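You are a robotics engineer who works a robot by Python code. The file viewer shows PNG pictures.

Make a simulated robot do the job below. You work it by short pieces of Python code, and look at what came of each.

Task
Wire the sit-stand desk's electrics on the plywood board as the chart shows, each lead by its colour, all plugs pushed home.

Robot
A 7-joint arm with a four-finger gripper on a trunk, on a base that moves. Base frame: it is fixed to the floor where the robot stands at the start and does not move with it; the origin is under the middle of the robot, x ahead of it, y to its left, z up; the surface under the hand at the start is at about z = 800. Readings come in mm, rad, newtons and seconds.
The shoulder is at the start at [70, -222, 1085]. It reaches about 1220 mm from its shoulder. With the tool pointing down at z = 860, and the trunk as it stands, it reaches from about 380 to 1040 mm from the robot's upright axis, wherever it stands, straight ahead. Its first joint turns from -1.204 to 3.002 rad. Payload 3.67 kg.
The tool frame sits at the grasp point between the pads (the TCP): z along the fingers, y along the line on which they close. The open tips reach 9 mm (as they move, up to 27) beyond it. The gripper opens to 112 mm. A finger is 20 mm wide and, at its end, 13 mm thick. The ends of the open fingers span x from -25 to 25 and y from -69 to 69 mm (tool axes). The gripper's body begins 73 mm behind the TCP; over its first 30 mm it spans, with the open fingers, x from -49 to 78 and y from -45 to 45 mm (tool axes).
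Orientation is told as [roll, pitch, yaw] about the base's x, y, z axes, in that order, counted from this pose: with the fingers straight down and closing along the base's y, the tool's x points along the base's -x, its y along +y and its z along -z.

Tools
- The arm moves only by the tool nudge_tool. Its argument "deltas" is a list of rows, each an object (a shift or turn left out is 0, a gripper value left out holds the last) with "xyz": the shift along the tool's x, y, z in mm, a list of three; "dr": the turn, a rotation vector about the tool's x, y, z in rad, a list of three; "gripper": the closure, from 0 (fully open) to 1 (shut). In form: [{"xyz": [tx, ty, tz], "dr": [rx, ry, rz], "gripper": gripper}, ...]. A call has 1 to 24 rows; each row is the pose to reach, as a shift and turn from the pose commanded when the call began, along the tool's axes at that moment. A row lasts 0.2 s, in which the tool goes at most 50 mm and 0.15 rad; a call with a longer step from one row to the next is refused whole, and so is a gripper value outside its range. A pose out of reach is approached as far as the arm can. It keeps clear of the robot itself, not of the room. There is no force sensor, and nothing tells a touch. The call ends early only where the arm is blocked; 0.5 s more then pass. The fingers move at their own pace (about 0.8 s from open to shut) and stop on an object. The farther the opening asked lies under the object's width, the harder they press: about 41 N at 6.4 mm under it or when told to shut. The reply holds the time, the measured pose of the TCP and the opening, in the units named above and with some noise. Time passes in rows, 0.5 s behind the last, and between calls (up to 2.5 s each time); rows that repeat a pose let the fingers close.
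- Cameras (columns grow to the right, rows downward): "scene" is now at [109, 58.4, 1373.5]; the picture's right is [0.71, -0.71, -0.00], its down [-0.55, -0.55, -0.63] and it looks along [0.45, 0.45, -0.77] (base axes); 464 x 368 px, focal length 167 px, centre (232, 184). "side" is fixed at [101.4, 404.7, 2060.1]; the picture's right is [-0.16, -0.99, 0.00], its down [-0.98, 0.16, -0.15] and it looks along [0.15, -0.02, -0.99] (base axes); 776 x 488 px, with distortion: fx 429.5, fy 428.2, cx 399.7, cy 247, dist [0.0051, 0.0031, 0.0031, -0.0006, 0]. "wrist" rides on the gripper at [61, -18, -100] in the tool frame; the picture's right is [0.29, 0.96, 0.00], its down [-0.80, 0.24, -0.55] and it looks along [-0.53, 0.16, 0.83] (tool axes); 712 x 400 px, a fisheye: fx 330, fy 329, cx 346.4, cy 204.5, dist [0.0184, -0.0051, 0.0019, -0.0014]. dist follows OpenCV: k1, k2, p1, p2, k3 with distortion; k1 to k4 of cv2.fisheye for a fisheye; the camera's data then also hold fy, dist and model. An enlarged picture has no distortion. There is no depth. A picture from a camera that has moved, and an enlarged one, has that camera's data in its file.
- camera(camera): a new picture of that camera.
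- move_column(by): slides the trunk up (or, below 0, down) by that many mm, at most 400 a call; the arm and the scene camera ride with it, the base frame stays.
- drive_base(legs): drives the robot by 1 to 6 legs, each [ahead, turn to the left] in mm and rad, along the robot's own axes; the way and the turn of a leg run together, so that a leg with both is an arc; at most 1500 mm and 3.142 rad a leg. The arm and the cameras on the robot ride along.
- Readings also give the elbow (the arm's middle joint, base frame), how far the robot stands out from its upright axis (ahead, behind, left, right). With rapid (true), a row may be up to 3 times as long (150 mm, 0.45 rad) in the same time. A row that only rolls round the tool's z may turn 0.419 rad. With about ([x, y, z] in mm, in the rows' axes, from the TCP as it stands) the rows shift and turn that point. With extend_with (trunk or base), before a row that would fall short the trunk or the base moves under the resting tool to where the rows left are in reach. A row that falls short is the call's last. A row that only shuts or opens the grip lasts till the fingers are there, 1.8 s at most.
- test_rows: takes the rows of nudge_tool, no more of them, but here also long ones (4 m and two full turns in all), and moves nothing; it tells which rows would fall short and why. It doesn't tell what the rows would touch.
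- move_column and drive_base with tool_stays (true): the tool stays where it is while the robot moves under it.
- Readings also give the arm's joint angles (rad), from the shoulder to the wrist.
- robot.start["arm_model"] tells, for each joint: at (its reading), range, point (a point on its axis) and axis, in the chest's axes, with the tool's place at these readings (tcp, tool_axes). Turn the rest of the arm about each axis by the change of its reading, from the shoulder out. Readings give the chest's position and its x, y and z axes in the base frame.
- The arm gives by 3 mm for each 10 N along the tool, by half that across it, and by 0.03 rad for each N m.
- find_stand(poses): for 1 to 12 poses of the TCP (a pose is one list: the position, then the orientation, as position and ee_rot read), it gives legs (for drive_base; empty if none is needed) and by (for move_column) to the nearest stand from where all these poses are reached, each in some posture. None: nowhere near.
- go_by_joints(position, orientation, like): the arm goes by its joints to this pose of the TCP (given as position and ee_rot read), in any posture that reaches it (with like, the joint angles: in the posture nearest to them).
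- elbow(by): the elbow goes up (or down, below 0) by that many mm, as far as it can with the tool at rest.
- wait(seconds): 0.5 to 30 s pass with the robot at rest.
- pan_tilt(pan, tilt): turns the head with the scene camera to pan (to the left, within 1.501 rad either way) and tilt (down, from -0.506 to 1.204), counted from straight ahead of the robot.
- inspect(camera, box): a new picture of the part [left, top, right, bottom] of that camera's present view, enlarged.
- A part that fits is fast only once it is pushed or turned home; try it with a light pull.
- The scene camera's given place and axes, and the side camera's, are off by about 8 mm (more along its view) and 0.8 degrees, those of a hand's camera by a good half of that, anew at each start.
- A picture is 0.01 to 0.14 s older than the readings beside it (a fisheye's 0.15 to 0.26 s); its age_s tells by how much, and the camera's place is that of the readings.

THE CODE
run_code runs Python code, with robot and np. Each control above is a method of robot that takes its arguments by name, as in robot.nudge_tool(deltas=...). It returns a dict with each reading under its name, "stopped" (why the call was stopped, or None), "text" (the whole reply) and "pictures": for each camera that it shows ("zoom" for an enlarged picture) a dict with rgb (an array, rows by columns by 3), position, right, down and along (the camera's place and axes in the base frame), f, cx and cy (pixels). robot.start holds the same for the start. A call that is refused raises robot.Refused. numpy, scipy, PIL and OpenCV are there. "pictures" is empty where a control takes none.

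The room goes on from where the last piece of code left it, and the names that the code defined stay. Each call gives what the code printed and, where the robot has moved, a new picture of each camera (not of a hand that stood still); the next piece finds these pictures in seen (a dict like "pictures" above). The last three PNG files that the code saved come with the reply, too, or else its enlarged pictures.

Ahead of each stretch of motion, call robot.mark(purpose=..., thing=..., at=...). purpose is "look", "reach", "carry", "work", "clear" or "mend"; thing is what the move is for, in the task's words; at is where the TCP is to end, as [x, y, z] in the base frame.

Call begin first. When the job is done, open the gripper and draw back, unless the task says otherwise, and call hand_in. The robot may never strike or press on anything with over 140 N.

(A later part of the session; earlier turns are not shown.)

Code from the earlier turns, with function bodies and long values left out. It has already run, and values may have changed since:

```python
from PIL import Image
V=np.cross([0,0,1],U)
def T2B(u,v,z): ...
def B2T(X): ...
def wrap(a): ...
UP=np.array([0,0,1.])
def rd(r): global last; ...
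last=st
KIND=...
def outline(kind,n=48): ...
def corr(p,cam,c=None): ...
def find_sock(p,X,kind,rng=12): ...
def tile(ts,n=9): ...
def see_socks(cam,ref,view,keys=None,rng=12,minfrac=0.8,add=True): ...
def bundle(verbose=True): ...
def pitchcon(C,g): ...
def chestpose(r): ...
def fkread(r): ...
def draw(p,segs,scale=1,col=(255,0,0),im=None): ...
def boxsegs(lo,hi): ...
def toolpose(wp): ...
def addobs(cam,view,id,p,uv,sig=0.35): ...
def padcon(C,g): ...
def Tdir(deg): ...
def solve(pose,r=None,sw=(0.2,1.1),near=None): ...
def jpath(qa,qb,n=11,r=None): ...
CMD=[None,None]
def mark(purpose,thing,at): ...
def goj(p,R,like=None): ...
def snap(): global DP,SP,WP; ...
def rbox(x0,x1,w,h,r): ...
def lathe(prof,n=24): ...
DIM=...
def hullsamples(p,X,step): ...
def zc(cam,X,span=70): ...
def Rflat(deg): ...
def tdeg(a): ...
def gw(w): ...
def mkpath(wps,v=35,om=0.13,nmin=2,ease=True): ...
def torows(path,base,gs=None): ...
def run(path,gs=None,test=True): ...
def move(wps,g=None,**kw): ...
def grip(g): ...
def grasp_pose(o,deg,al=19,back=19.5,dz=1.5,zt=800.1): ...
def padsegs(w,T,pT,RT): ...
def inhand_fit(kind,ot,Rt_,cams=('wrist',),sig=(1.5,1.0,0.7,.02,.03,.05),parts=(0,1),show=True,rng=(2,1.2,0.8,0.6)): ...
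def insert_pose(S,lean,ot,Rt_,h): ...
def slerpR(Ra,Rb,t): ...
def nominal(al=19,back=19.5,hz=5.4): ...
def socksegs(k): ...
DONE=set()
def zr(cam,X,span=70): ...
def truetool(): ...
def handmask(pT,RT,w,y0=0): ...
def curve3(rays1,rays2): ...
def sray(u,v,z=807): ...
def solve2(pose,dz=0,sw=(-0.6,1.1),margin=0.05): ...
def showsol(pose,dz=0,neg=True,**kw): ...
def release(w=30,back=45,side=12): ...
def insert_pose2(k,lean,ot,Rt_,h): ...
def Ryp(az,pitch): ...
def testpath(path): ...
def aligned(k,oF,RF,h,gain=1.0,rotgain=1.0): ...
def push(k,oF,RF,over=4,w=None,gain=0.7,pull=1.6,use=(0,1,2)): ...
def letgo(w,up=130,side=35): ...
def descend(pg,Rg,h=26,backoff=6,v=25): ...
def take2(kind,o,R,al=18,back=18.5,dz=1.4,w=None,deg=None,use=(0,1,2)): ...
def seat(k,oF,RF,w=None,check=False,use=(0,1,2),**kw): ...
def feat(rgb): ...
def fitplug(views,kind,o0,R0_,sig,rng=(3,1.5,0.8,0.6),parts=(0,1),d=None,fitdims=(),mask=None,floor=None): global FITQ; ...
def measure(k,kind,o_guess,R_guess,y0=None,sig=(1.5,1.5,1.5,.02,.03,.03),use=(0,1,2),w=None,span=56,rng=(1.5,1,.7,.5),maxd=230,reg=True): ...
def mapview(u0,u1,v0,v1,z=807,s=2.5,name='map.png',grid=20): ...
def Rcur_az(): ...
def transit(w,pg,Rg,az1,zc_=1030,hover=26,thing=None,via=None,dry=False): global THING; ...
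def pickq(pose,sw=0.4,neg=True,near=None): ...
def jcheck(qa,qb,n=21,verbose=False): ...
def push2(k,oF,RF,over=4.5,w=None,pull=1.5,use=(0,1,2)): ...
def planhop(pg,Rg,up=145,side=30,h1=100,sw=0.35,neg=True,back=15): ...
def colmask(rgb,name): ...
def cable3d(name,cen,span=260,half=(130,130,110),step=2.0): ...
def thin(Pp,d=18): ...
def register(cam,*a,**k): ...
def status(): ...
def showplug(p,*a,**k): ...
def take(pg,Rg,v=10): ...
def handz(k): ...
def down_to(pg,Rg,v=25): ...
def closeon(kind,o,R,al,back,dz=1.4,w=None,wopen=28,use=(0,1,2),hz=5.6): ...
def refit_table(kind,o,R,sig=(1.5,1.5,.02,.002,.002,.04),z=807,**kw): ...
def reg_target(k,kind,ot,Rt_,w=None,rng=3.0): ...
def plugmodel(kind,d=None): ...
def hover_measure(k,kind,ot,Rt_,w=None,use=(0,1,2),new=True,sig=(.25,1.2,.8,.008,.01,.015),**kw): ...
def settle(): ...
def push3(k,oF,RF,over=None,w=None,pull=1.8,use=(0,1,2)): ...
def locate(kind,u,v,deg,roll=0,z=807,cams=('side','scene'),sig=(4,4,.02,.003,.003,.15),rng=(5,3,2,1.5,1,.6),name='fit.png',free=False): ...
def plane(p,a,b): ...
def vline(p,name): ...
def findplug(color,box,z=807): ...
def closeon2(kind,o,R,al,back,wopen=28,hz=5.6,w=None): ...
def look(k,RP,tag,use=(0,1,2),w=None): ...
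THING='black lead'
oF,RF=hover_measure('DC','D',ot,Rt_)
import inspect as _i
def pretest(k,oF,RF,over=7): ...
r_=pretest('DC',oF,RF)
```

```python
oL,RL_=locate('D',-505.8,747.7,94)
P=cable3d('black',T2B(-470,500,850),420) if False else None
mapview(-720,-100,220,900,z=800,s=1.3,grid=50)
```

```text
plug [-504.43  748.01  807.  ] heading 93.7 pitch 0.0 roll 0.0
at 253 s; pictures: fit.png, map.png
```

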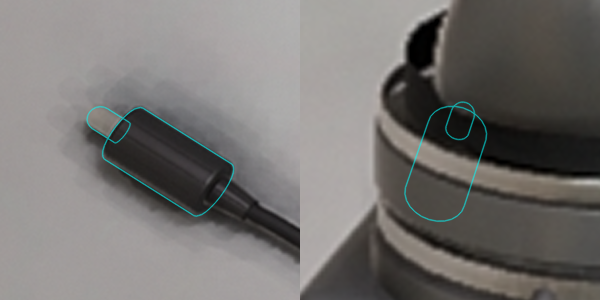

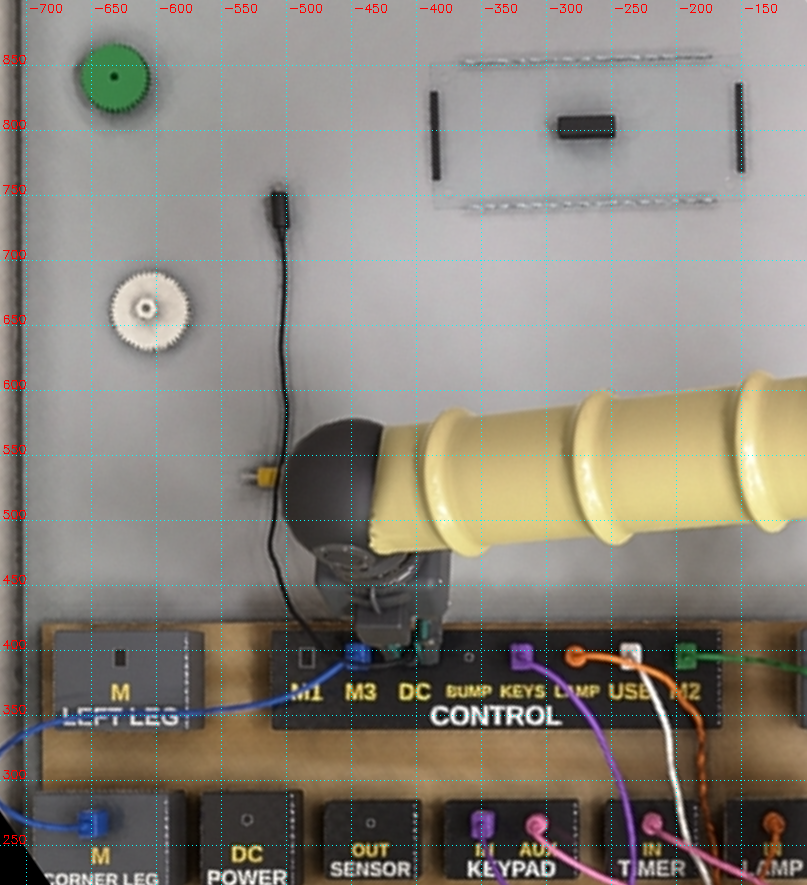

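```python
print([j['range'] for j in robot.start['arm_model']['joints']] if 'joints' in robot.start['arm_model'] else robot.start['arm_model'])
oL,RL_=locate('D',-504.4,748,93.7,cams=('side',))
hd=tdeg(RL_[:,0])
al,back=22,14
pg,Rg=grasp_pose(oL,hd,al,back,dz=1.4); print('grasp',B2T(pg)); showsol((pg,Rg),neg=None,sw=(-0.7,1.4))
ot2,Rt2=nominal(al,back,5.6)
for lean in (90,120,150,180):
    ph,Rh=insert_pose2('PW',lean,ot2,Rt2,-6); print('lean',lean,B2T(ph)); showsol((ph,Rh),neg=None,sw=(-0.7,1.4))
```

```text
{'at': [2.17363, 0.11292, 1.57254, 1.79909, 2.17049, 1.50674, -1.47463], 'range': [[-1.15192, 2.96706], [-0.40143, 2.56563], [-2.56563, 2.56563], [0.03491, 2.51327], [-2.86234, 2.86234], [-2.00713, 2.00713], [-3.00197, 3.00197]], 'point': [[69.8, -136.0, 0.1], [69.8, -221.3, 0.1], [197.5, -238.9, 88.0], [498.8, -243.6, 295.5], [514.0, -86.8, 306.3], [482.7, 237.5, 285.4], [482.8, 237.5, 230.4]], 'axis': [[0.0, -1.0, 0.0001], [0.5671, -0.0001, -0.8237], [0.8184, -0.1126, 0.5635], [-0.5672, -0.0016, 0.8236], [-0.0957, 0.9933, -0.064], [-0.9954, -0.0959, -0.0004], [0.0004, 0.0, -1.0]], 'slides': [False, False, False, False, False, False, False], 'tcp': [482.8, 237.5, 63.9], 'tool_axes': [[-1.0, 0.0002, -0.0004], [0.0002, 1.0, 0.0], [0.0004, 0.0, -1.0]]}
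plug [-504.51  747.96  807.  ] heading 93.6 pitch -0.0 roll 0.0
grasp [-502.66  718.82  834.61]
    0.17 [ 2.2  -0.32  0.43  1.73 -2.34 -0.96 -0.47] [-286.  373. 1330.]
    0.17 [ 2.2  -0.32  0.43  1.73  0.8   0.96  2.67] [-286.  373. 1330.]
    0.35 [ 2.14 -0.21  0.53  1.73 -2.39 -1.05 -0.58] [-239.  410. 1315.]
    0.35 [ 2.14 -0.21  0.53  1.73  0.76  1.05  2.56] [-239.  410. 1315.]
    0.52 [ 2.06 -0.1   0.64  1.73 -2.44 -1.15 -0.7 ] [-192.  442. 1289.]
    0.52 [ 2.06 -0.1   0.64  1.73  0.7   1.15  2.44] [-192.  442. 1289.]
    0.7 [ 1.98 -0.    0.75  1.73 -2.51 -1.23 -0.82] [-149.  469. 1254.]
    0.7 [ 1.98 -0.    0.75  1.73  0.64  1.23  2.33] [-149.  469. 1254.]
    0.87 [ 1.89  0.09  0.88  1.73 -2.58 -1.31 -0.93] [-109.  491. 1212.]
    0.87 [1.89 0.09 0.88 1.73 0.56 1.31 2.21] [-109.  491. 1212.]
    1.05 [ 1.78  0.16  1.01  1.73 -2.66 -1.38 -1.06] [ -75.  506. 1162.]
    1.05 [1.78 0.16 1.01 1.73 0.48 1.38 2.08] [ -75.  506. 1162.]
    1.22 [ 1.67  0.22  1.15  1.73 -2.74 -1.44 -1.18] [ -47.  514. 1107.]
    1.22 [1.67 0.22 1.15 1.73 0.4  1.44 1.96] [ -47.  514. 1107.]
    1.4 [1.55 0.26 1.3  1.73 0.3  1.48 1.83] [ -26.  514. 1048.]
lean 90 [-518.59  299.78  869.5 ]
    0.17 [ 2.54 -0.29  0.69  1.97  0.18 -0.79 -2.37] [-260.  260. 1462.]
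    0.35 [ 2.45 -0.19  0.77  1.97 -0.06 -0.78 -2.16] [-218.  312. 1444.]
    0.52 [ 2.35 -0.09  0.86  1.97 -0.3  -0.81 -1.95] [-178.  360. 1415.]
    0.7 [ 2.24 -0.    0.96  1.97 -0.51 -0.87 -1.77] [-143.  404. 1375.]
    0.7 [ 2.24 -0.    0.96  1.97  2.63  0.87  1.38] [-143.  404. 1375.]
    0.87 [ 2.12  0.07  1.07  1.97 -0.7  -0.95 -1.61] [-113.  442. 1327.]
    0.87 [2.12 0.07 1.07 1.97 2.44 0.95 1.53] [-113.  442. 1327.]
    1.05 [ 1.99  0.13  1.18  1.97 -0.85 -1.06 -1.48] [ -88.  473. 1270.]
    1.05 [1.99 0.13 1.18 1.97 2.29 1.06 1.66] [ -88.  473. 1270.]
    1.22 [ 1.86  0.18  1.31  1.97 -0.99 -1.18 -1.38] [ -70.  496. 1208.]
    1.22 [1.86 0.18 1.31 1.97 2.15 1.18 1.76] [ -70.  496. 1208.]
    1.4 [ 1.72  0.2   1.44  1.97 -1.1  -1.31 -1.3 ] [ -59.  510. 1142.]
    1.4 [1.72 0.2  1.44 1.97 2.04 1.31 1.84] [ -59.  510. 1142.]
lean 120 [-532.34  296.1   869.5 ]
    0.35 [ 2.43 -0.26  0.82  1.87 -0.21 -0.95 -2.49] [-256.  304. 1430.]
    0.52 [ 2.33 -0.17  0.9   1.87 -0.4  -1.   -2.32] [-221.  353. 1402.]
    0.52 [ 2.33 -0.17  0.9   1.87  2.74  1.    0.82] [-221.  353. 1402.]
    0.7 [ 2.21 -0.09  1.    1.87 -0.57 -1.06 -2.17] [-190.  398. 1364.]
    0.7 [ 2.21 -0.09  1.    1.87  2.57  1.06  0.97] [-190.  398. 1364.]
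    0.87 [ 2.1  -0.03  1.1   1.87 -0.73 -1.15 -2.04] [-164.  436. 1317.]
    0.87 [ 2.1  -0.03  1.1   1.87  2.41  1.15  1.1 ] [-164.  436. 1317.]
    1.05 [ 1.97  0.03  1.21  1.87 -0.86 -1.26 -1.93] [-142.  467. 1263.]
    1.05 [1.97 0.03 1.21 1.87 2.28 1.26 1.21] [-142.  467. 1263.]
    1.22 [ 1.84  0.07  1.33  1.87 -0.98 -1.37 -1.84] [-126.  490. 1203.]
    1.22 [1.84 0.07 1.33 1.87 2.16 1.37 1.3 ] [-126.  490. 1203.]
    1.4 [ 1.71  0.09  1.45  1.87 -1.09 -1.5  -1.77] [-117.  505. 1139.]
    1.4 [1.71 0.09 1.45 1.87 2.05 1.5  1.37] [-117.  505. 1139.]
lean 150 [-542.41  286.03  869.5 ]
    0.35 [ 2.44 -0.33  0.88  1.84 -0.38 -1.05 -2.81] [-287.  286. 1425.]
    0.35 [ 2.44 -0.33  0.88  1.84  2.77  1.05  0.33] [-287.  286. 1425.]
    0.52 [ 2.33 -0.25  0.96  1.84 -0.54 -1.11 -2.67] [-257.  337. 1398.]
    0.52 [ 2.33 -0.25  0.96  1.84  2.6   1.11  0.48] [-257.  337. 1398.]
    0.7 [ 2.21 -0.17  1.05  1.84 -0.7  -1.19 -2.54] [-231.  383. 1360.]
    0.7 [ 2.21 -0.17  1.05  1.84  2.45  1.19  0.6 ] [-231.  383. 1360.]
    0.87 [ 2.09 -0.11  1.15  1.84 -0.83 -1.29 -2.43] [-208.  423. 1314.]
    0.87 [ 2.09 -0.11  1.15  1.84  2.31  1.29  0.71] [-208.  423. 1314.]
    1.05 [ 1.97 -0.06  1.25  1.84 -0.95 -1.4  -2.34] [-189.  456. 1261.]
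    1.05 [ 1.97 -0.06  1.25  1.84  2.19  1.4   0.81] [-189.  456. 1261.]
    1.22 [ 1.84 -0.03  1.35  1.84 -1.06 -1.53 -2.26] [-176.  480. 1201.]
    1.22 [ 1.84 -0.03  1.35  1.84  2.09  1.53  0.88] [-176.  480. 1201.]
    1.4 [ 1.71 -0.01  1.46  1.84 -1.15 -1.65 -2.19] [-167.  495. 1138.]
    1.4 [ 1.71 -0.01  1.46  1.84  1.99  1.65  0.95] [-167.  495. 1138.]
lean 180 [-546.1   272.27  869.5 ]
    0.52 [ 2.35 -0.29  1.03  1.88  2.42  1.15  0.15] [-279.  317. 1403.]
    0.7 [ 2.23 -0.23  1.1   1.88 -0.86 -1.25 -2.88] [-256.  366. 1364.]
    0.7 [ 2.23 -0.23  1.1   1.88  2.28  1.25  0.26] [-256.  366. 1364.]
    0.87 [ 2.11 -0.17  1.19  1.88 -0.98 -1.37 -2.79] [-236.  409. 1318.]
    0.87 [ 2.11 -0.17  1.19  1.88  2.16  1.37  0.36] [-236.  409. 1318.]
    1.05 [ 1.98 -0.13  1.28  1.88 -1.09 -1.49 -2.71] [-220.  443. 1263.]
    1.05 [ 1.98 -0.13  1.28  1.88  2.06  1.49  0.43] [-220.  443. 1263.]
    1.22 [ 1.84 -0.1   1.38  1.88 -1.18 -1.62 -2.65] [-209.  469. 1203.]
    1.22 [ 1.84 -0.1   1.38  1.88  1.96  1.62  0.49] [-209.  469. 1203.]
    1.4 [ 1.71 -0.08  1.48  1.88 -1.27 -1.76 -2.6 ] [-202.  485. 1139.]
    1.4 [ 1.71 -0.08  1.48  1.88  1.87  1.76  0.54] [-202.  485. 1139.]
at 253 s; pictures: fit.png
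```

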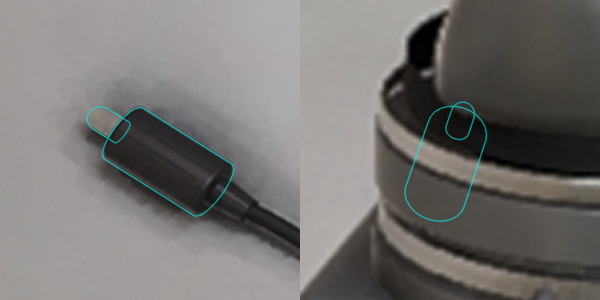

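```python
letgo(24,up=130,side=45); settle(); snap(); status()
oL,RL_=locate('D',*B2T(oL)[:2],hd,cams=('side',))
mapview(-720,-200,220,900,z=800,s=1.3,grid=50)
```

```text
t 255.7 tcp [-393.  465. 1005.] w 23.6 q [2.117, 0.433, 1.208, 1.862, -0.819, -1.377, -1.751] elbow [  72.  443. 1312.]
plug [-504.35  748.15  807.  ] heading 93.6 pitch 0.0 roll 0.0
at 256 s; pictures: scene, wrist, side, fit.png, map.png
```

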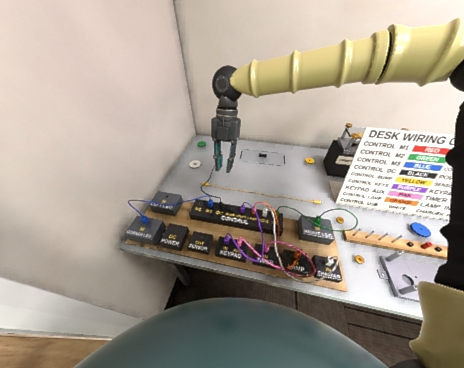

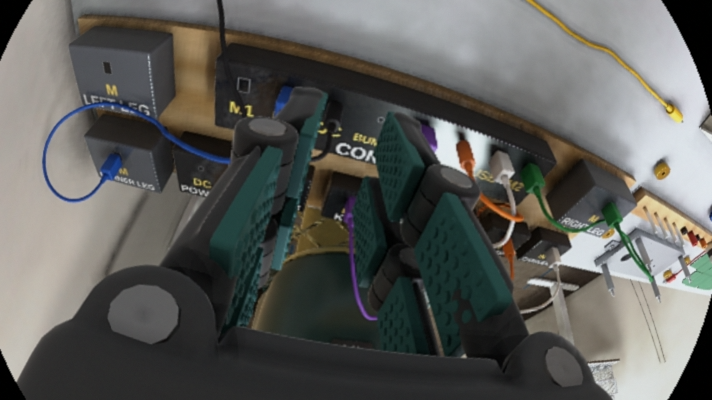

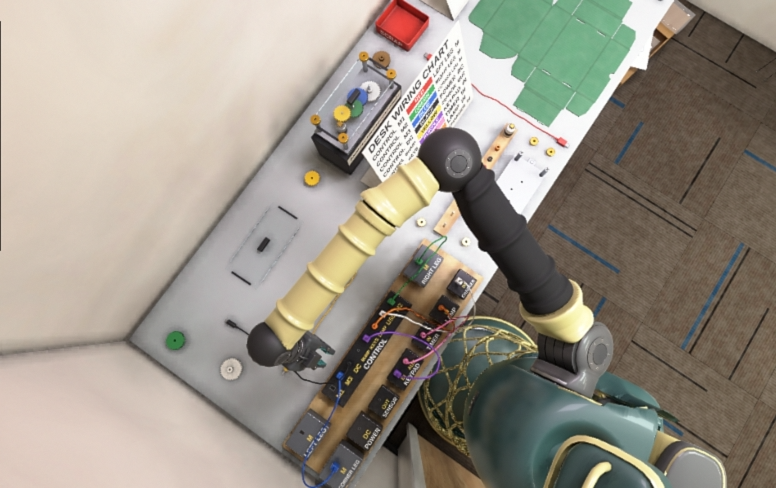

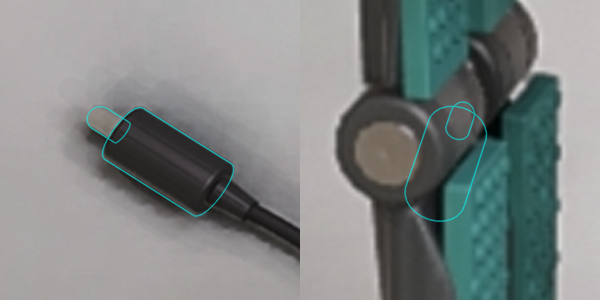

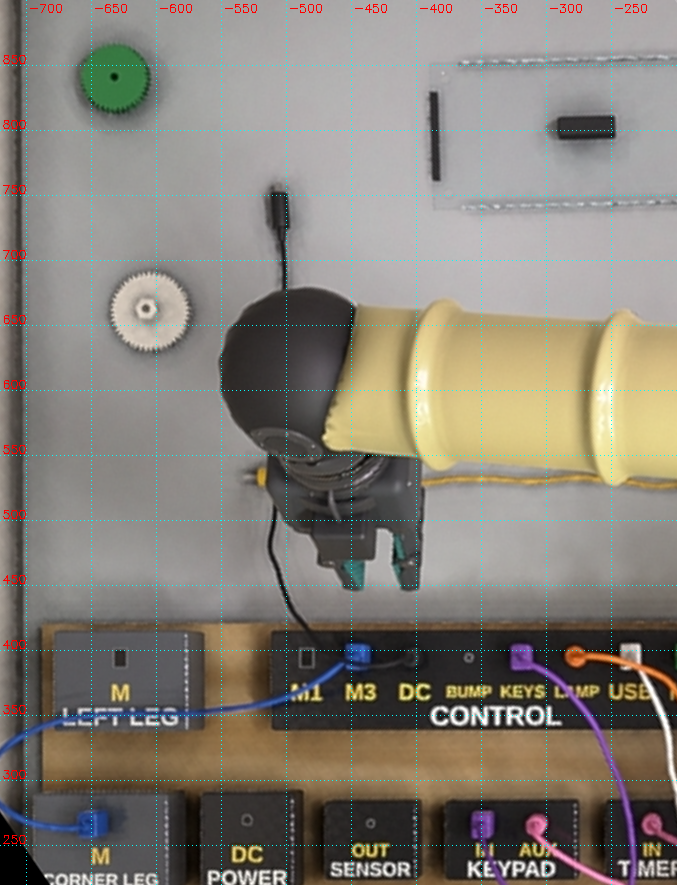

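```python
hd=tdeg(RL_[:,0]); al,back=22,14
pg,Rg=grasp_pose(oL,hd,al,back,dz=1.4)
a=Tdir(hd); ph1=pg+UP*100-a*15
qa=np.array(last['joint angles']); qb=pickq((ph1,Rg),0.9,True); print(qa,qb); jcheck(qa,qb)
```

```text
[ 2.12  0.43  1.21  1.86 -0.82 -1.38 -1.75] [ 2.02  0.13  0.95  1.8  -2.46 -1.32 -1.02]
t tcp(3) zmin umin umax vmax wrist(3) elbow(3)
0.0 [-392  464 1006  972 -437 -347  563 -391  529 1217   73  442 1312]
0.2 [-393  527  957  927 -447 -354  606 -416  527 1177   41  451 1308]
0.4 [-401  589  929  891 -460 -365  640 -438  523 1137   10  458 1302]
0.6 [-421  644  919  879 -478 -386  683 -457  516 1097  -22  464 1295]
0.8 [-454  684  923  885 -506 -416  723 -474  509 1057  -53  468 1287]
1.0 [-502  704  935  901 -543 -451  740 -488  499 1018  -85  470 1278]
at 256 s; pictures: none, as the robot has not moved
```

```python
mark('reach',THING,pg); goj(ph1,Rg,qb)
def down_to2(pg,Rg,w=28,v=25):
    a=Rg[:,2].copy(); a[2]=0; a/=np.linalg.norm(a)
    path=mkpath([(pg+UP*20-a*5,Rg)],v=v,ease=False)
    path+=[(pg+UP*9-a*2,Rg),(pg+UP*2.5,Rg),(pg,Rg)]
    run(path,[gw(w)]); status()
down_to2(pg,Rg,28)
res=closeon2('D',oL,RL_,al,back,28,5.6,13.8); print(res)
```

```text
t 261.4 tcp [-503.  720.  835.] w 27.4 q [1.944, 0.04, 0.806, 1.735, -2.536, -1.265, -0.869] elbow [-130.  481. 1239.]
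plug [-503.43  746.78  807.  ] heading 93.9 pitch 0.0 moved [-1.43 -0.83 -0.  ] true-cmd [-0.24  0.26 -0.03] reg 0
offset in grip (along, across, up) [-1.68 -1.06 -0.05] yaw -0.1
t 262.6 tcp [-503.  719.  836.] w 13.9 q [1.944, 0.04, 0.806, 1.737, -2.536, -1.265, -0.869] elbow [-130.  481. 1239.]
(array([-14.59,   0.  ,  37.3 ]), array([[ 0.37,  0.  ,  0.93],
       [ 0.  , -1.  ,  0.  ],
       [ 0.93,  0.  , -0.37]]))
at 263 s; pictures: scene, wrist, side, fit.png
```

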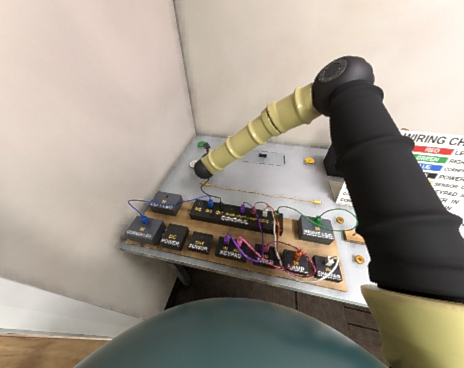

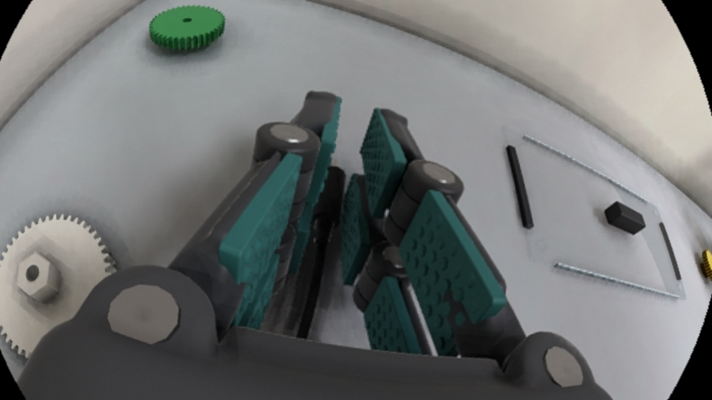

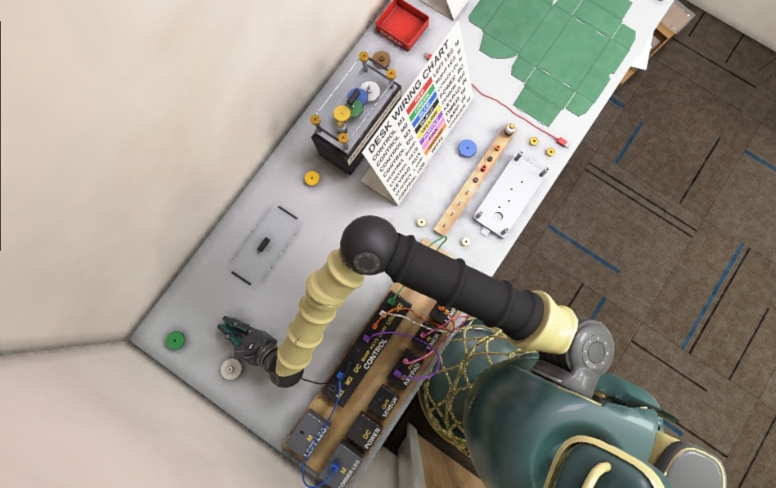

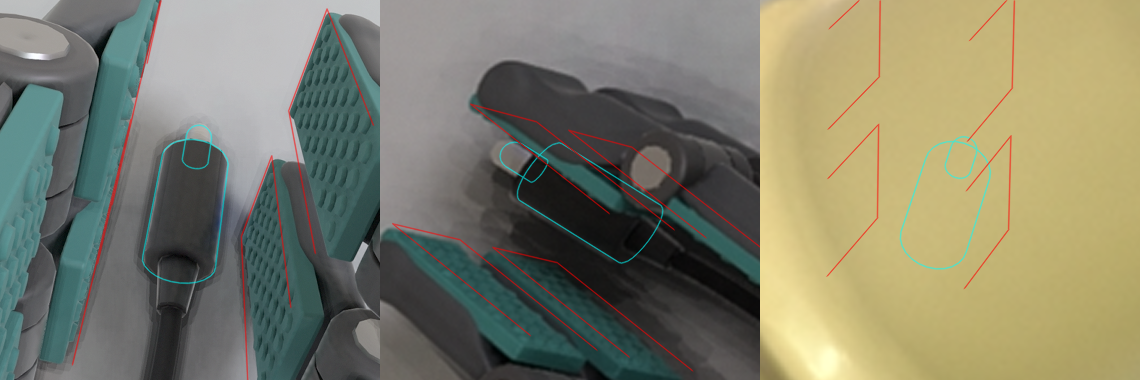

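```python
ot,Rt_=res
ph,Rh=insert_pose2('PW',90,ot,Rt_,9+6); print(B2T(ph))
p0=CMD[0]
wps=[(p0+UP*45-V*10,Ryp(hd,26)),(T2B(-505,640,975),Ryp(92,50)),(T2B(-510,500,1050),Ryp(90,82)),(T2B(-516,360,1040),Ryp(90,104)),(ph+UP*70,Rh),(ph,Rh)]
path=mkpath(wps,v=38,om=0.13); print(len(path),testpath(path+[(ph-UP*22,Rh)]))
mark('carry',THING,ph)
run(path); settle()
oF,RF=hover_measure('PW','D',ot,Rt_)
```

```text
[-518.59  299.78  890.42]
20 every row is in reach
t 267.6 tcp [-519.  301.  890.] w 13.9 q [1.906, 0.176, 1.311, 1.965, -0.937, -1.18, -1.398] elbow [ -71.  487. 1232.]
target outline: points 43 offset [-0.08  0.11] sockets 1
nominal [-0.2   0.62 14.84]
face [-0.39  1.07 14.87] tip [-0.41  1.11  5.87] lean deg(u,v) [-0.17  0.26] yaw 90.0 in tool [-14.2   -0.19  37.11] true-cmd [-0.33  0.57 -0.11]
at 268 s; pictures: scene, wrist, side, fit.png
```

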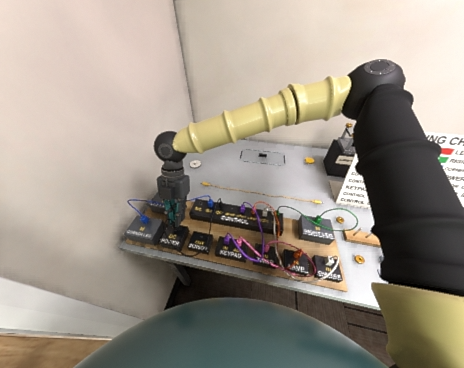

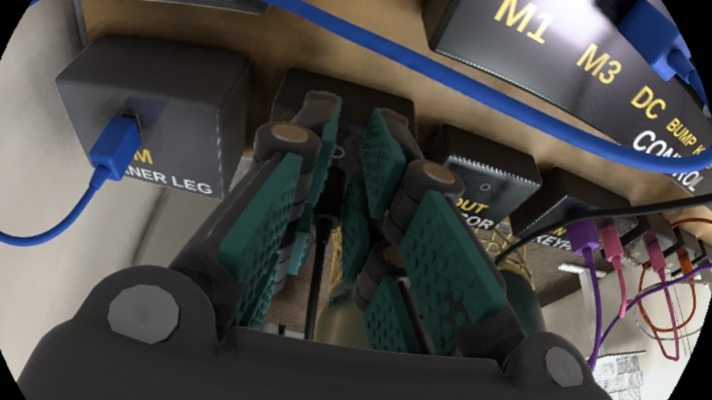

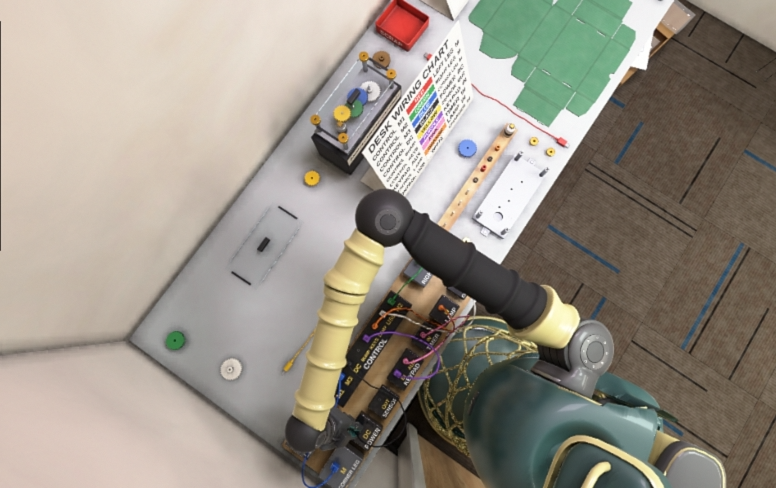

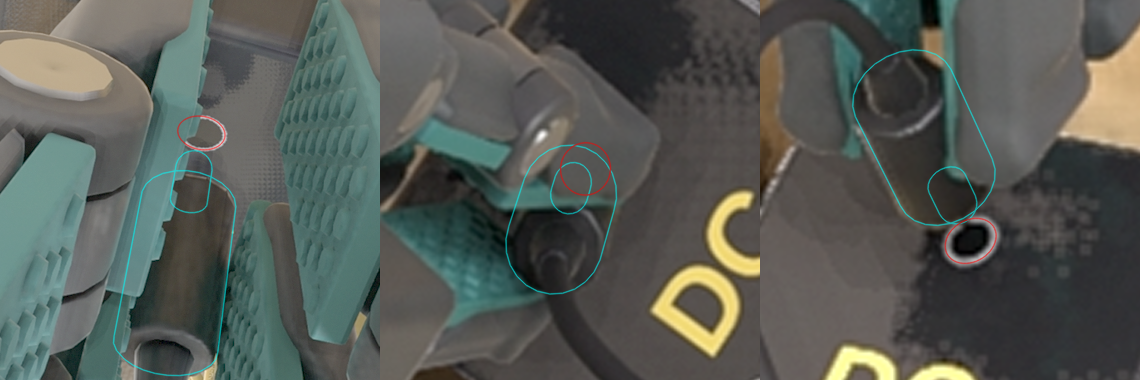

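```python
r_=pretest('PW',oF,RF); print(r_); assert r_.startswith('every')
oS,RS=push3('PW',oF,RF)
```

```text
every row is in reach
pushed 5.5: hand held back by 5.4 face by hand 0.1 sockets 1 w 13.9 t 269.1
face [-0.13 -0.15  0.23] tip [-0.16 -0.16 -8.77] lean deg(u,v) [-0.19 -0.06] yaw 90.0 in tool [-13.95  -0.97  36.88] true-cmd [0.53 0.22 5.24]
pulled: hand held back by -2.3 face by hand -0.9 sockets 1 w 13.9 t 269.8
face [ 0.05 -0.16  0.06] tip [-0.02 -0.15 -8.94] lean deg(u,v) [-0.43  0.02] yaw 90.1 in tool [-14.98  -0.21  36.41] true-cmd [-0.    0.6  -2.38]
at 270 s; pictures: scene, wrist, side, fit.png
```

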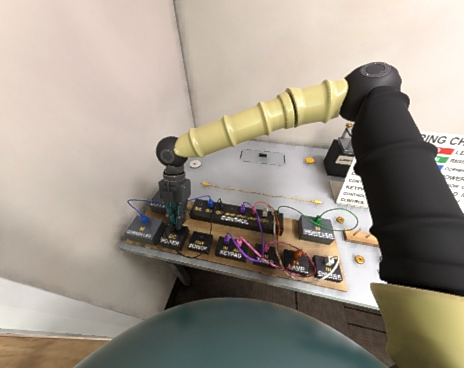

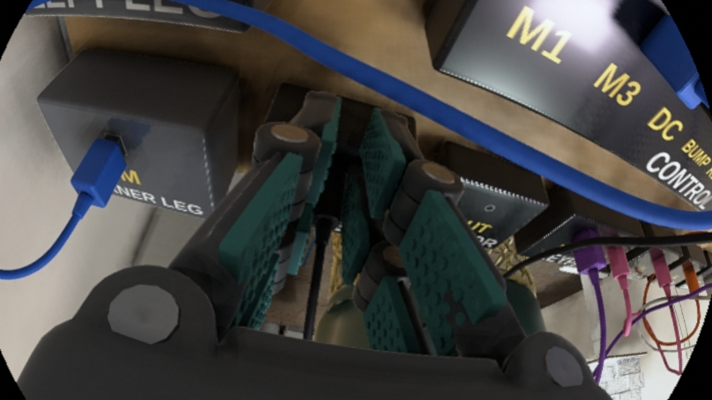

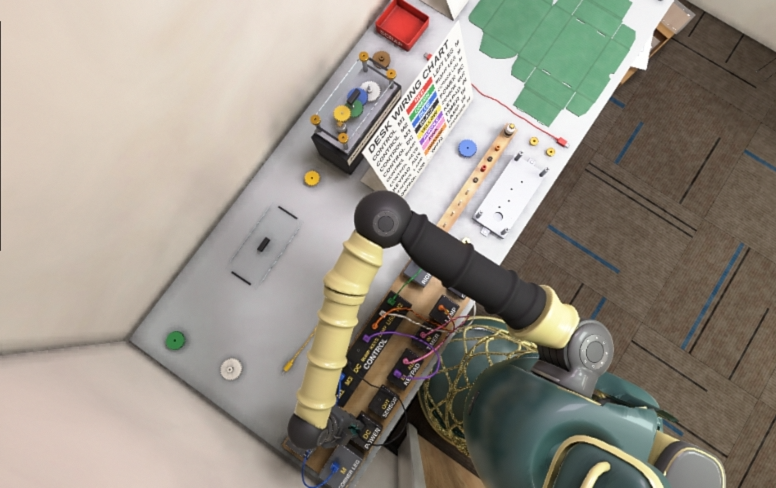

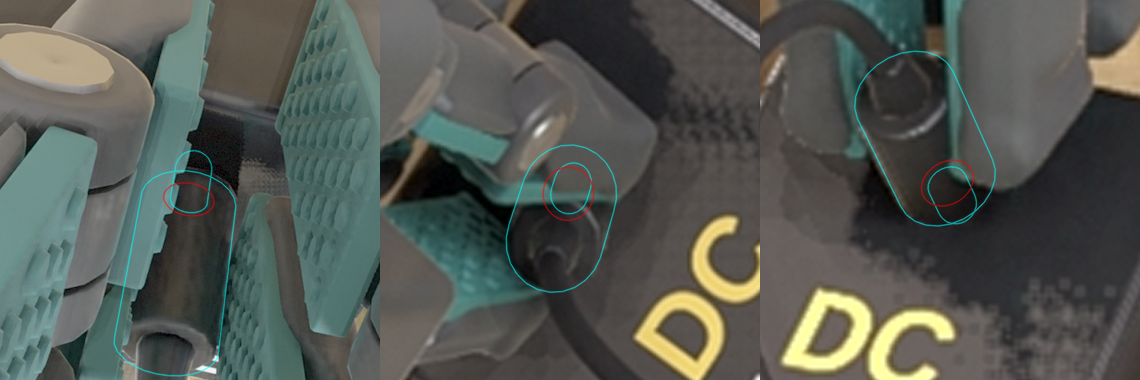

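```python
DONE.add('PW'); print(DIM)
oY,RY=locate('J',-519.3,531.2,179.4,cams=('side',))
hd=tdeg(RY[:,0]); al,back=22,14
pg,Rg=grasp_pose(oY,hd,al,back,dz=1.4); print('grasp',B2T(pg)); showsol((pg,Rg),neg=None,sw=(-0.7,1.4))
ot2,Rt2=nominal(al,back,5.6)
ph,Rh=insert_pose2('BUMP',90,ot2,Rt2,-6); print('BUMP',B2T(ph)); showsol((ph,Rh),neg=None,sw=(0.3,1.4))
zr('side',T2B(-470,280,870),330)
```

```text
{'M': {'w': 18, 'h': 14, 'tl': 11.5, 'tw': 11.6, 'th': 8.8}, 'U': {'w': 18, 'h': 14, 'tl': 9, 'tw': 12, 'th': 4.5}, 'D': {'w': 14, 'h': 14, 'tl': 9, 'tw': 5.5, 'th': 5.5}, 'J': {'w': 14, 'h': 14, 'tl': 13, 'tw': 3.5, 'th': 3.5}}
plug [-519.4   531.64  807.  ] heading 178.6 pitch -0.0 roll 0.0
grasp [-490.2   530.92  834.61]
    -0.17 [ 2.29 -0.34  0.07  1.99  1.97 -1.23  0.33] [-280.  350. 1366.]
    -0.17 [ 2.29 -0.34  0.07  1.99 -1.17  1.23 -2.81] [-280.  350. 1366.]
    0.0 [ 2.28 -0.2   0.17  1.99  1.91 -1.08  0.27] [-218.  380. 1371.]
    0.0 [ 2.28 -0.2   0.17  1.99 -1.23  1.08 -2.87] [-218.  380. 1371.]
    0.17 [ 2.25 -0.06  0.27  1.99  1.85 -0.94  0.21] [-154.  407. 1366.]
    0.17 [ 2.25 -0.06  0.27  1.99 -1.29  0.94 -2.93] [-154.  407. 1366.]
    0.35 [ 2.2   0.07  0.37  1.99  1.8  -0.79  0.16] [ -91.  431. 1348.]
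    0.52 [ 2.14  0.2   0.48  1.99  1.75 -0.64  0.12] [ -31.  451. 1320.]
    0.7 [ 2.07  0.32  0.6   1.99  1.7  -0.49  0.08] [  25.  465. 1281.]
    0.87 [ 1.97  0.43  0.74  1.99  1.64 -0.34  0.04] [  75.  474. 1233.]
    1.05 [ 1.86  0.53  0.9   1.99  1.58 -0.19  0.02] [ 117.  478. 1178.]
    1.22 [ 1.72  0.61  1.07  1.99  1.37 -0.04  0.14] [ 150.  476. 1117.]
    1.4 [ 1.56  0.66  1.27  1.99 -1.52 -0.11  2.95] [ 174.  468. 1052.]
    1.4 [ 1.56  0.66  1.27  1.99  1.62  0.11 -0.19] [ 174.  468. 1052.]
BUMP [-354.04  420.31  871.36]
    0.35 [ 2.45  0.05  0.51  2.01 -0.18 -0.86 -2.39] [ -96.  345. 1451.]
    0.52 [ 2.38  0.17  0.62  2.01 -0.38 -0.9  -2.2 ] [ -42.  378. 1421.]
    0.52 [2.38 0.17 0.62 2.01 2.76 0.9  0.94] [ -42.  378. 1421.]
    0.7 [ 2.28  0.28  0.74  2.01 -0.57 -0.97 -2.03] [   7.  409. 1381.]
    0.7 [2.28 0.28 0.74 2.01 2.57 0.97 1.11] [   7.  409. 1381.]
    0.87 [ 2.18  0.37  0.88  2.01 -0.73 -1.06 -1.89] [  49.  435. 1331.]
    0.87 [2.18 0.37 0.88 2.01 2.41 1.06 1.25] [  49.  435. 1331.]
    1.05 [ 2.05  0.46  1.03  2.01 -0.87 -1.17 -1.77] [  83.  457. 1274.]
    1.05 [2.05 0.46 1.03 2.01 2.27 1.17 1.37] [  83.  457. 1274.]
    1.22 [ 1.91  0.52  1.2   2.01 -0.98 -1.29 -1.67] [ 107.  473. 1211.]
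    1.22 [1.91 0.52 1.2  2.01 2.16 1.29 1.47] [ 107.  473. 1211.]
    1.4 [ 1.75  0.56  1.39  2.01 -1.09 -1.42 -1.6 ] [ 122.  483. 1143.]
    1.4 [1.75 0.56 1.39 2.01 2.06 1.42 1.55] [ 122.  483. 1143.]
at 270 s; pictures: fit.png
```

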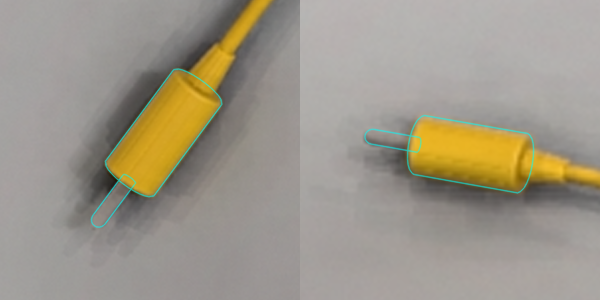

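```python
oY,RY=locate('J',-519.4,531.6,178.6)
hd=tdeg(RY[:,0]); pg,Rg=grasp_pose(oY,hd,al,back,dz=1.4)
ph1,qb=planhop(pg,Rg,up=160,side=30,h1=100,sw=0.5,neg=True)
```

```text
plug [-519.35  531.7   807.  ] heading 178.5 pitch 0.0 roll 0.0
[ 2.02  0.22  1.46  1.86 -0.77 -1.39 -1.45] [ 2.32  0.26  0.49  2.05  1.64 -0.6   0.32]
t tcp(3) zmin umin umax vmax wrist(3) elbow(3)
0.0 [-518  329 1037 1002 -564 -473  433 -519  413 1242  -43  467 1288]
0.2 [-509  273 1026  981 -562 -448  384 -499  433 1179  -36  456 1310]
0.4 [-525  266 1032  986 -563 -433  359 -462  457 1124  -27  444 1331]
0.6 [-548  318 1024  984 -592 -434  425 -410  483 1077  -18  431 1352]
0.8 [-541  418  990  947 -581 -451  500 -345  507 1042   -6  417 1372]
1.0 [-475  531  935  901 -510 -364  574 -270  525 1018    6  400 1392]
at 270 s; pictures: fit.png
```

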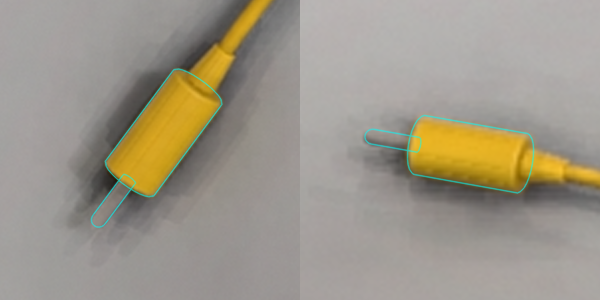

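```python
letgo(26,up=160,side=30); settle(); snap(); status()
def duo(cen,span,name='duo.png',size=520):
    ims=[np.array(Image.fromarray(zr(c,cen,span)['rgb']).resize((int(size*1.3),size))) for c in('side','scene')]
    Image.fromarray(np.hstack(ims)).save(name)
duo(T2B(-440,290,880),300)
```

```text
t 272.4 tcp [-519.  330. 1036.] w 26.7 q [2.021, 0.22, 1.449, 1.859, -0.761, -1.381, -1.452] elbow [ -43.  468. 1292.]
at 272 s; pictures: scene, wrist, side, duo.png
```

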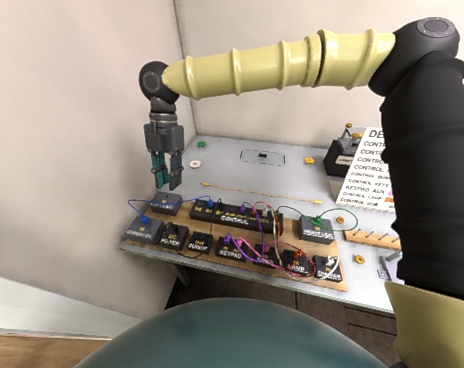

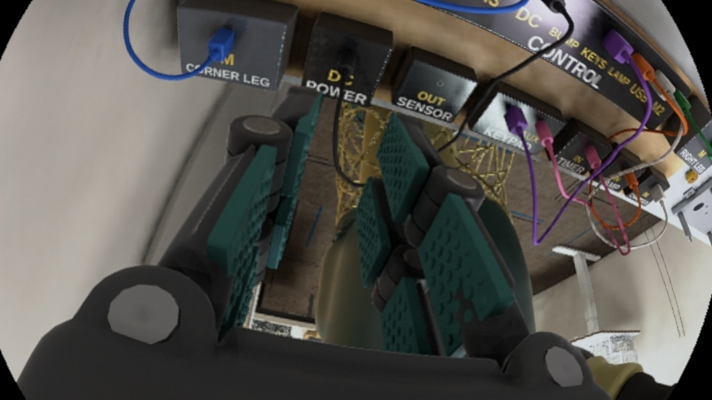

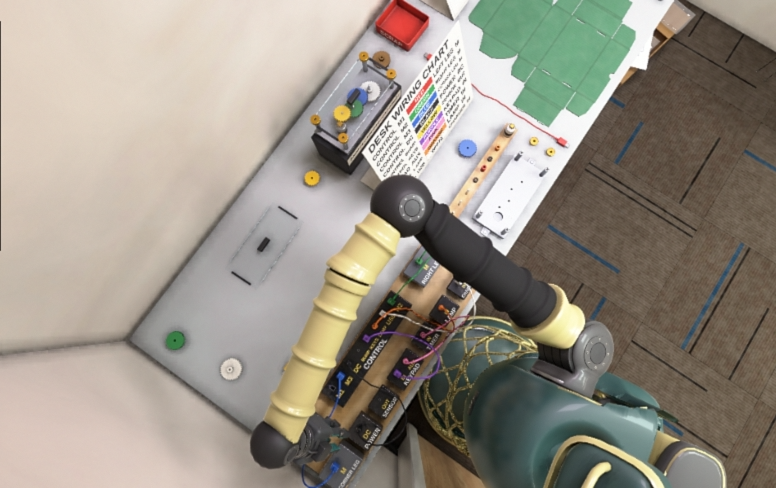

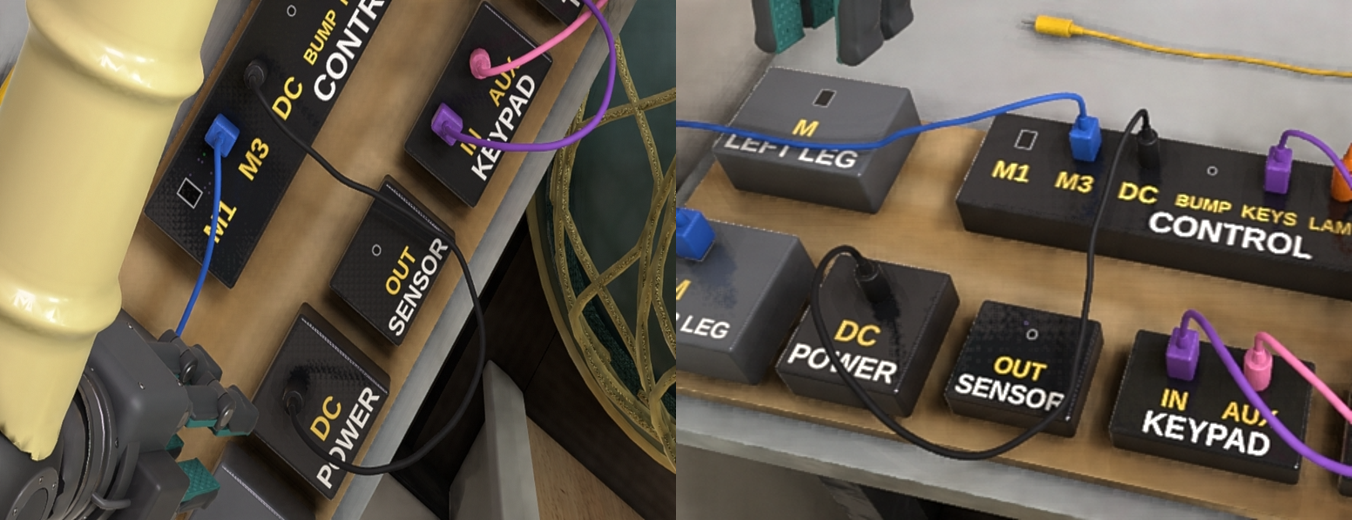

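```python
THING='yellow lead'
mark('reach',THING,pg); goj(ph1,Rg,qb)
down_to2(pg,Rg,28)
res=closeon2('J',oY,RY,al,back,28,5.6,13.8); print(res)
```

```text
t 278.7 tcp [-491.  532.  834.] w 27.3 q [2.119, 0.239, 0.515, 1.995, 1.733, -0.599, 0.098] elbow [ -15.  456. 1308.]
plug [-518.22  531.12  807.  ] heading 178.6 pitch 0.0 moved [-1.14  0.55 -0.  ] true-cmd [-0.24  0.17  0.03] reg 0
offset in grip (along, across, up) [-1.34  0.73 -0.09] yaw 0.1
t 279.8 tcp [-491.  532.  834.] w 13.8 q [2.119, 0.239, 0.515, 1.995, 1.733, -0.599, 0.098] elbow [ -14.  453. 1309.]
(array([-14.81,   0.  ,  36.76]), array([[ 0.37,  0.  ,  0.93],
       [ 0.  , -1.  ,  0.  ],
       [ 0.93,  0.  , -0.37]]))
at 280 s; pictures: scene, wrist, side, fit.png
```

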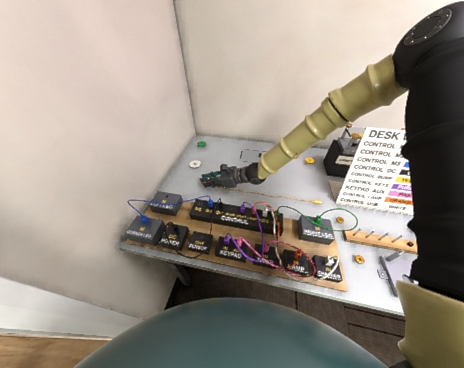

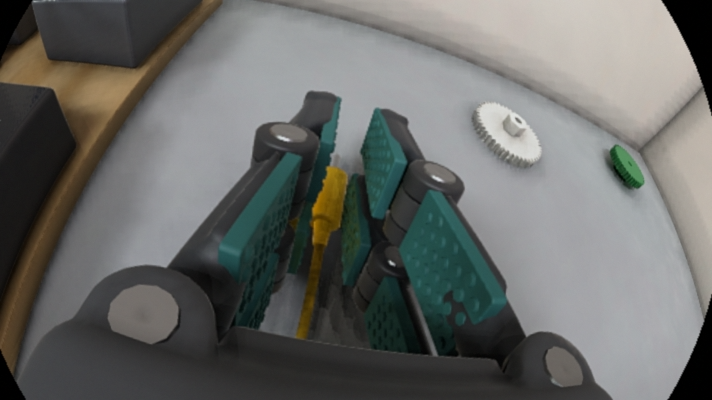

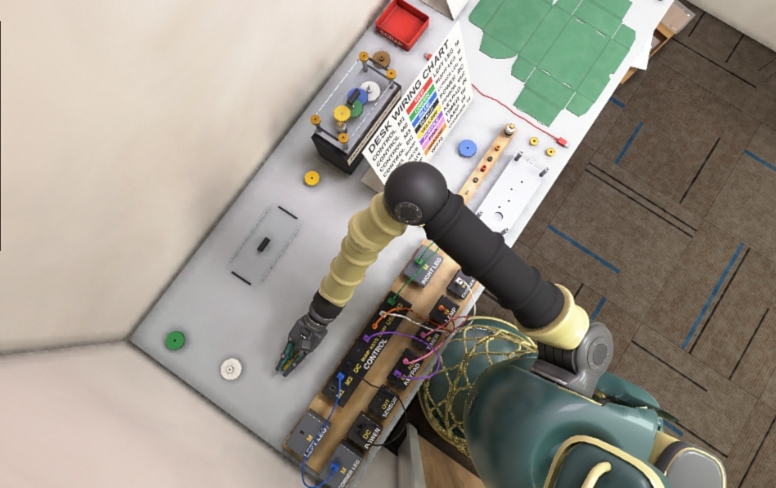

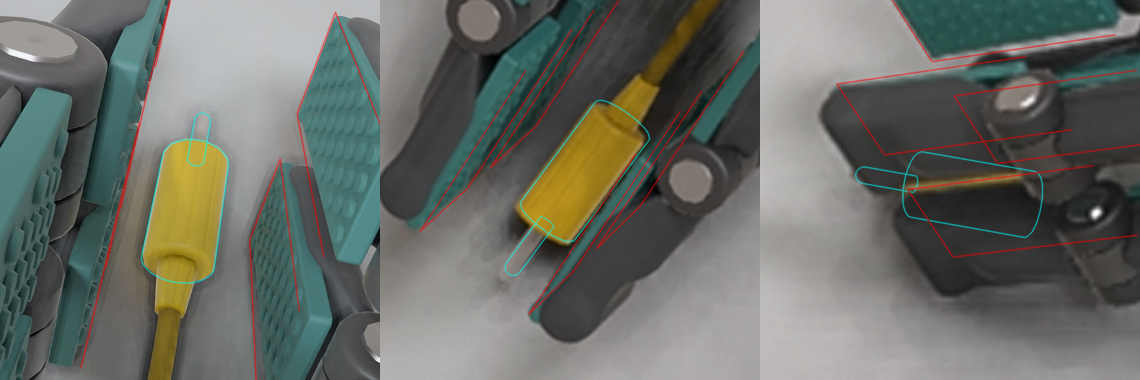

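```python
ot,Rt_=res
ph,Rh=insert_pose2('BUMP',90,ot,Rt_,13+6); print(B2T(ph))
p0=CMD[0]
wps=[(p0+UP*45,Ryp(hd,27)),(T2B(-485,525,965),Ryp(165,58)),(T2B(-435,495,1010),Ryp(132,88)),(T2B(-372,445,1000),Ryp(100,106)),(ph+UP*55,Rh),(ph,Rh)]
path=mkpath(wps,v=38,om=0.13); t_=testpath(path+[(ph-UP*25,Rh)]); print(len(path),t_); assert t_.startswith('every')
mark('carry',THING,ph)
run(path); settle()
oF,RF=hover_measure('BUMP','J',ot,Rt_)
```

```text
[-354.04  420.31  895.69]
22 every row is in reach
t 287.0 tcp [-355.  420.  895.] w 13.8 q [2.229, 0.365, 0.866, 2.012, 2.468, 1.068, 1.22] elbow [  46.  421. 1358.]
target outline: points 44 offset [-0.89  0.11] sockets 1
nominal [-0.4  -0.22 17.31]
face [-0.65  0.69 17.51] tip [-0.58  0.73  4.51] lean deg(u,v) [0.31 0.17] yaw 90.1 in tool [-14.04  -0.25  36.24] true-cmd [-0.38 -0.28 -1.64]
at 287 s; pictures: scene, wrist, side, fit.png
```

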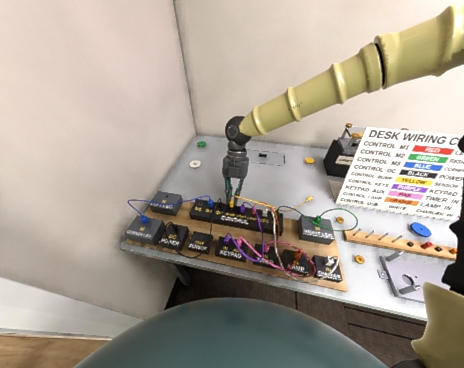

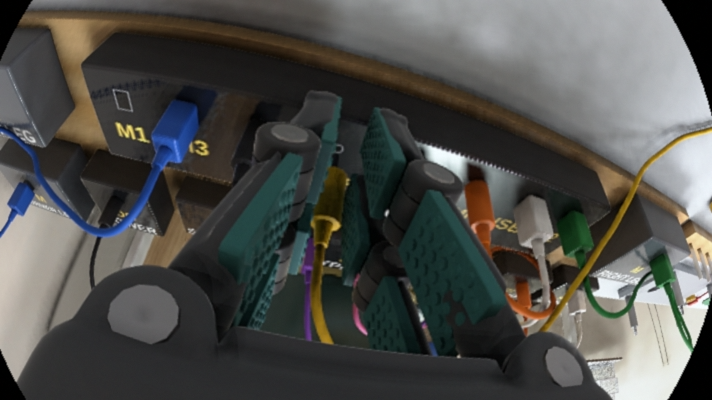

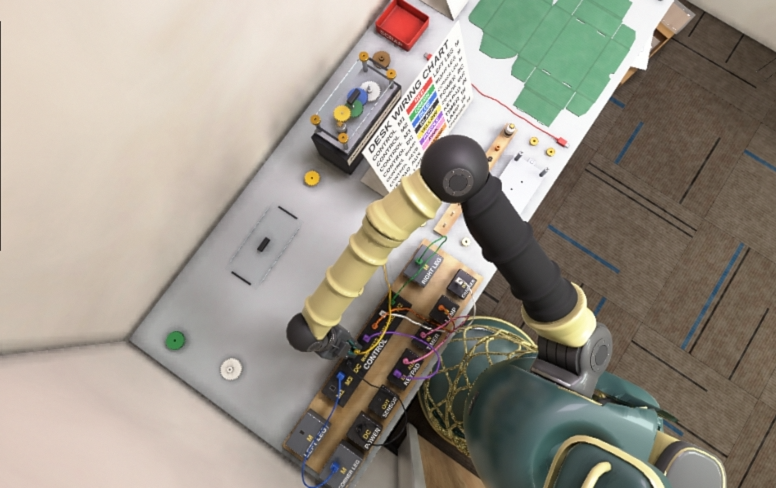

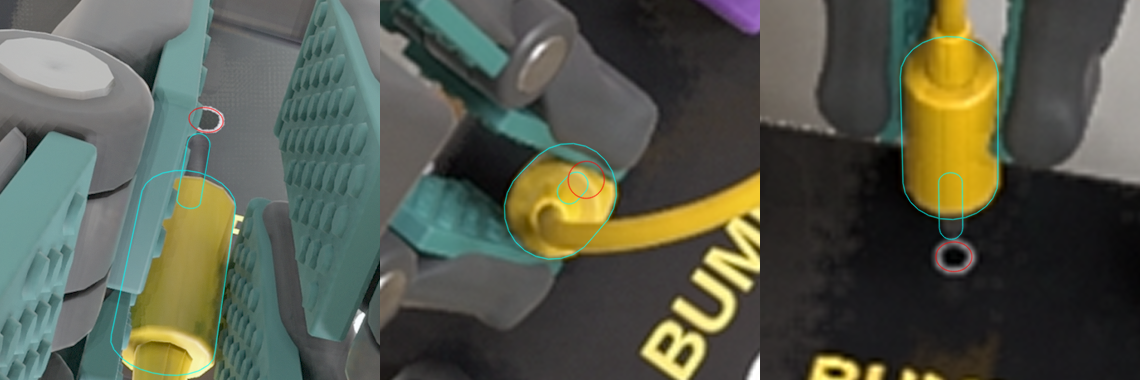

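```python
r_=pretest('BUMP',oF,RF); print(r_); assert r_.startswith('every')
oS,RS=push3('BUMP',oF,RF)
```

```text
every row is in reach
pushed 5.5: hand held back by 5.2 face by hand -0.0 sockets 1 w 13.8 t 288.7
face [ 0.03  0.05 -0.85] tip [  0.08   0.06 -13.85] lean deg(u,v) [0.25 0.03] yaw 90.1 in tool [-13.66   1.11  36.96] true-cmd [-1.72 -0.15  3.59]
pulled: hand held back by -2.6 face by hand -1.2 sockets 1 w 13.8 t 289.4
face [-0.   -0.08 -0.94] tip [  0.03  -0.05 -13.94] lean deg(u,v) [0.15 0.11] yaw 90.1 in tool [-14.51   0.23  36.1 ] true-cmd [-0.68 -0.21 -4.23]
at 289 s; pictures: scene, wrist, side, fit.png
```

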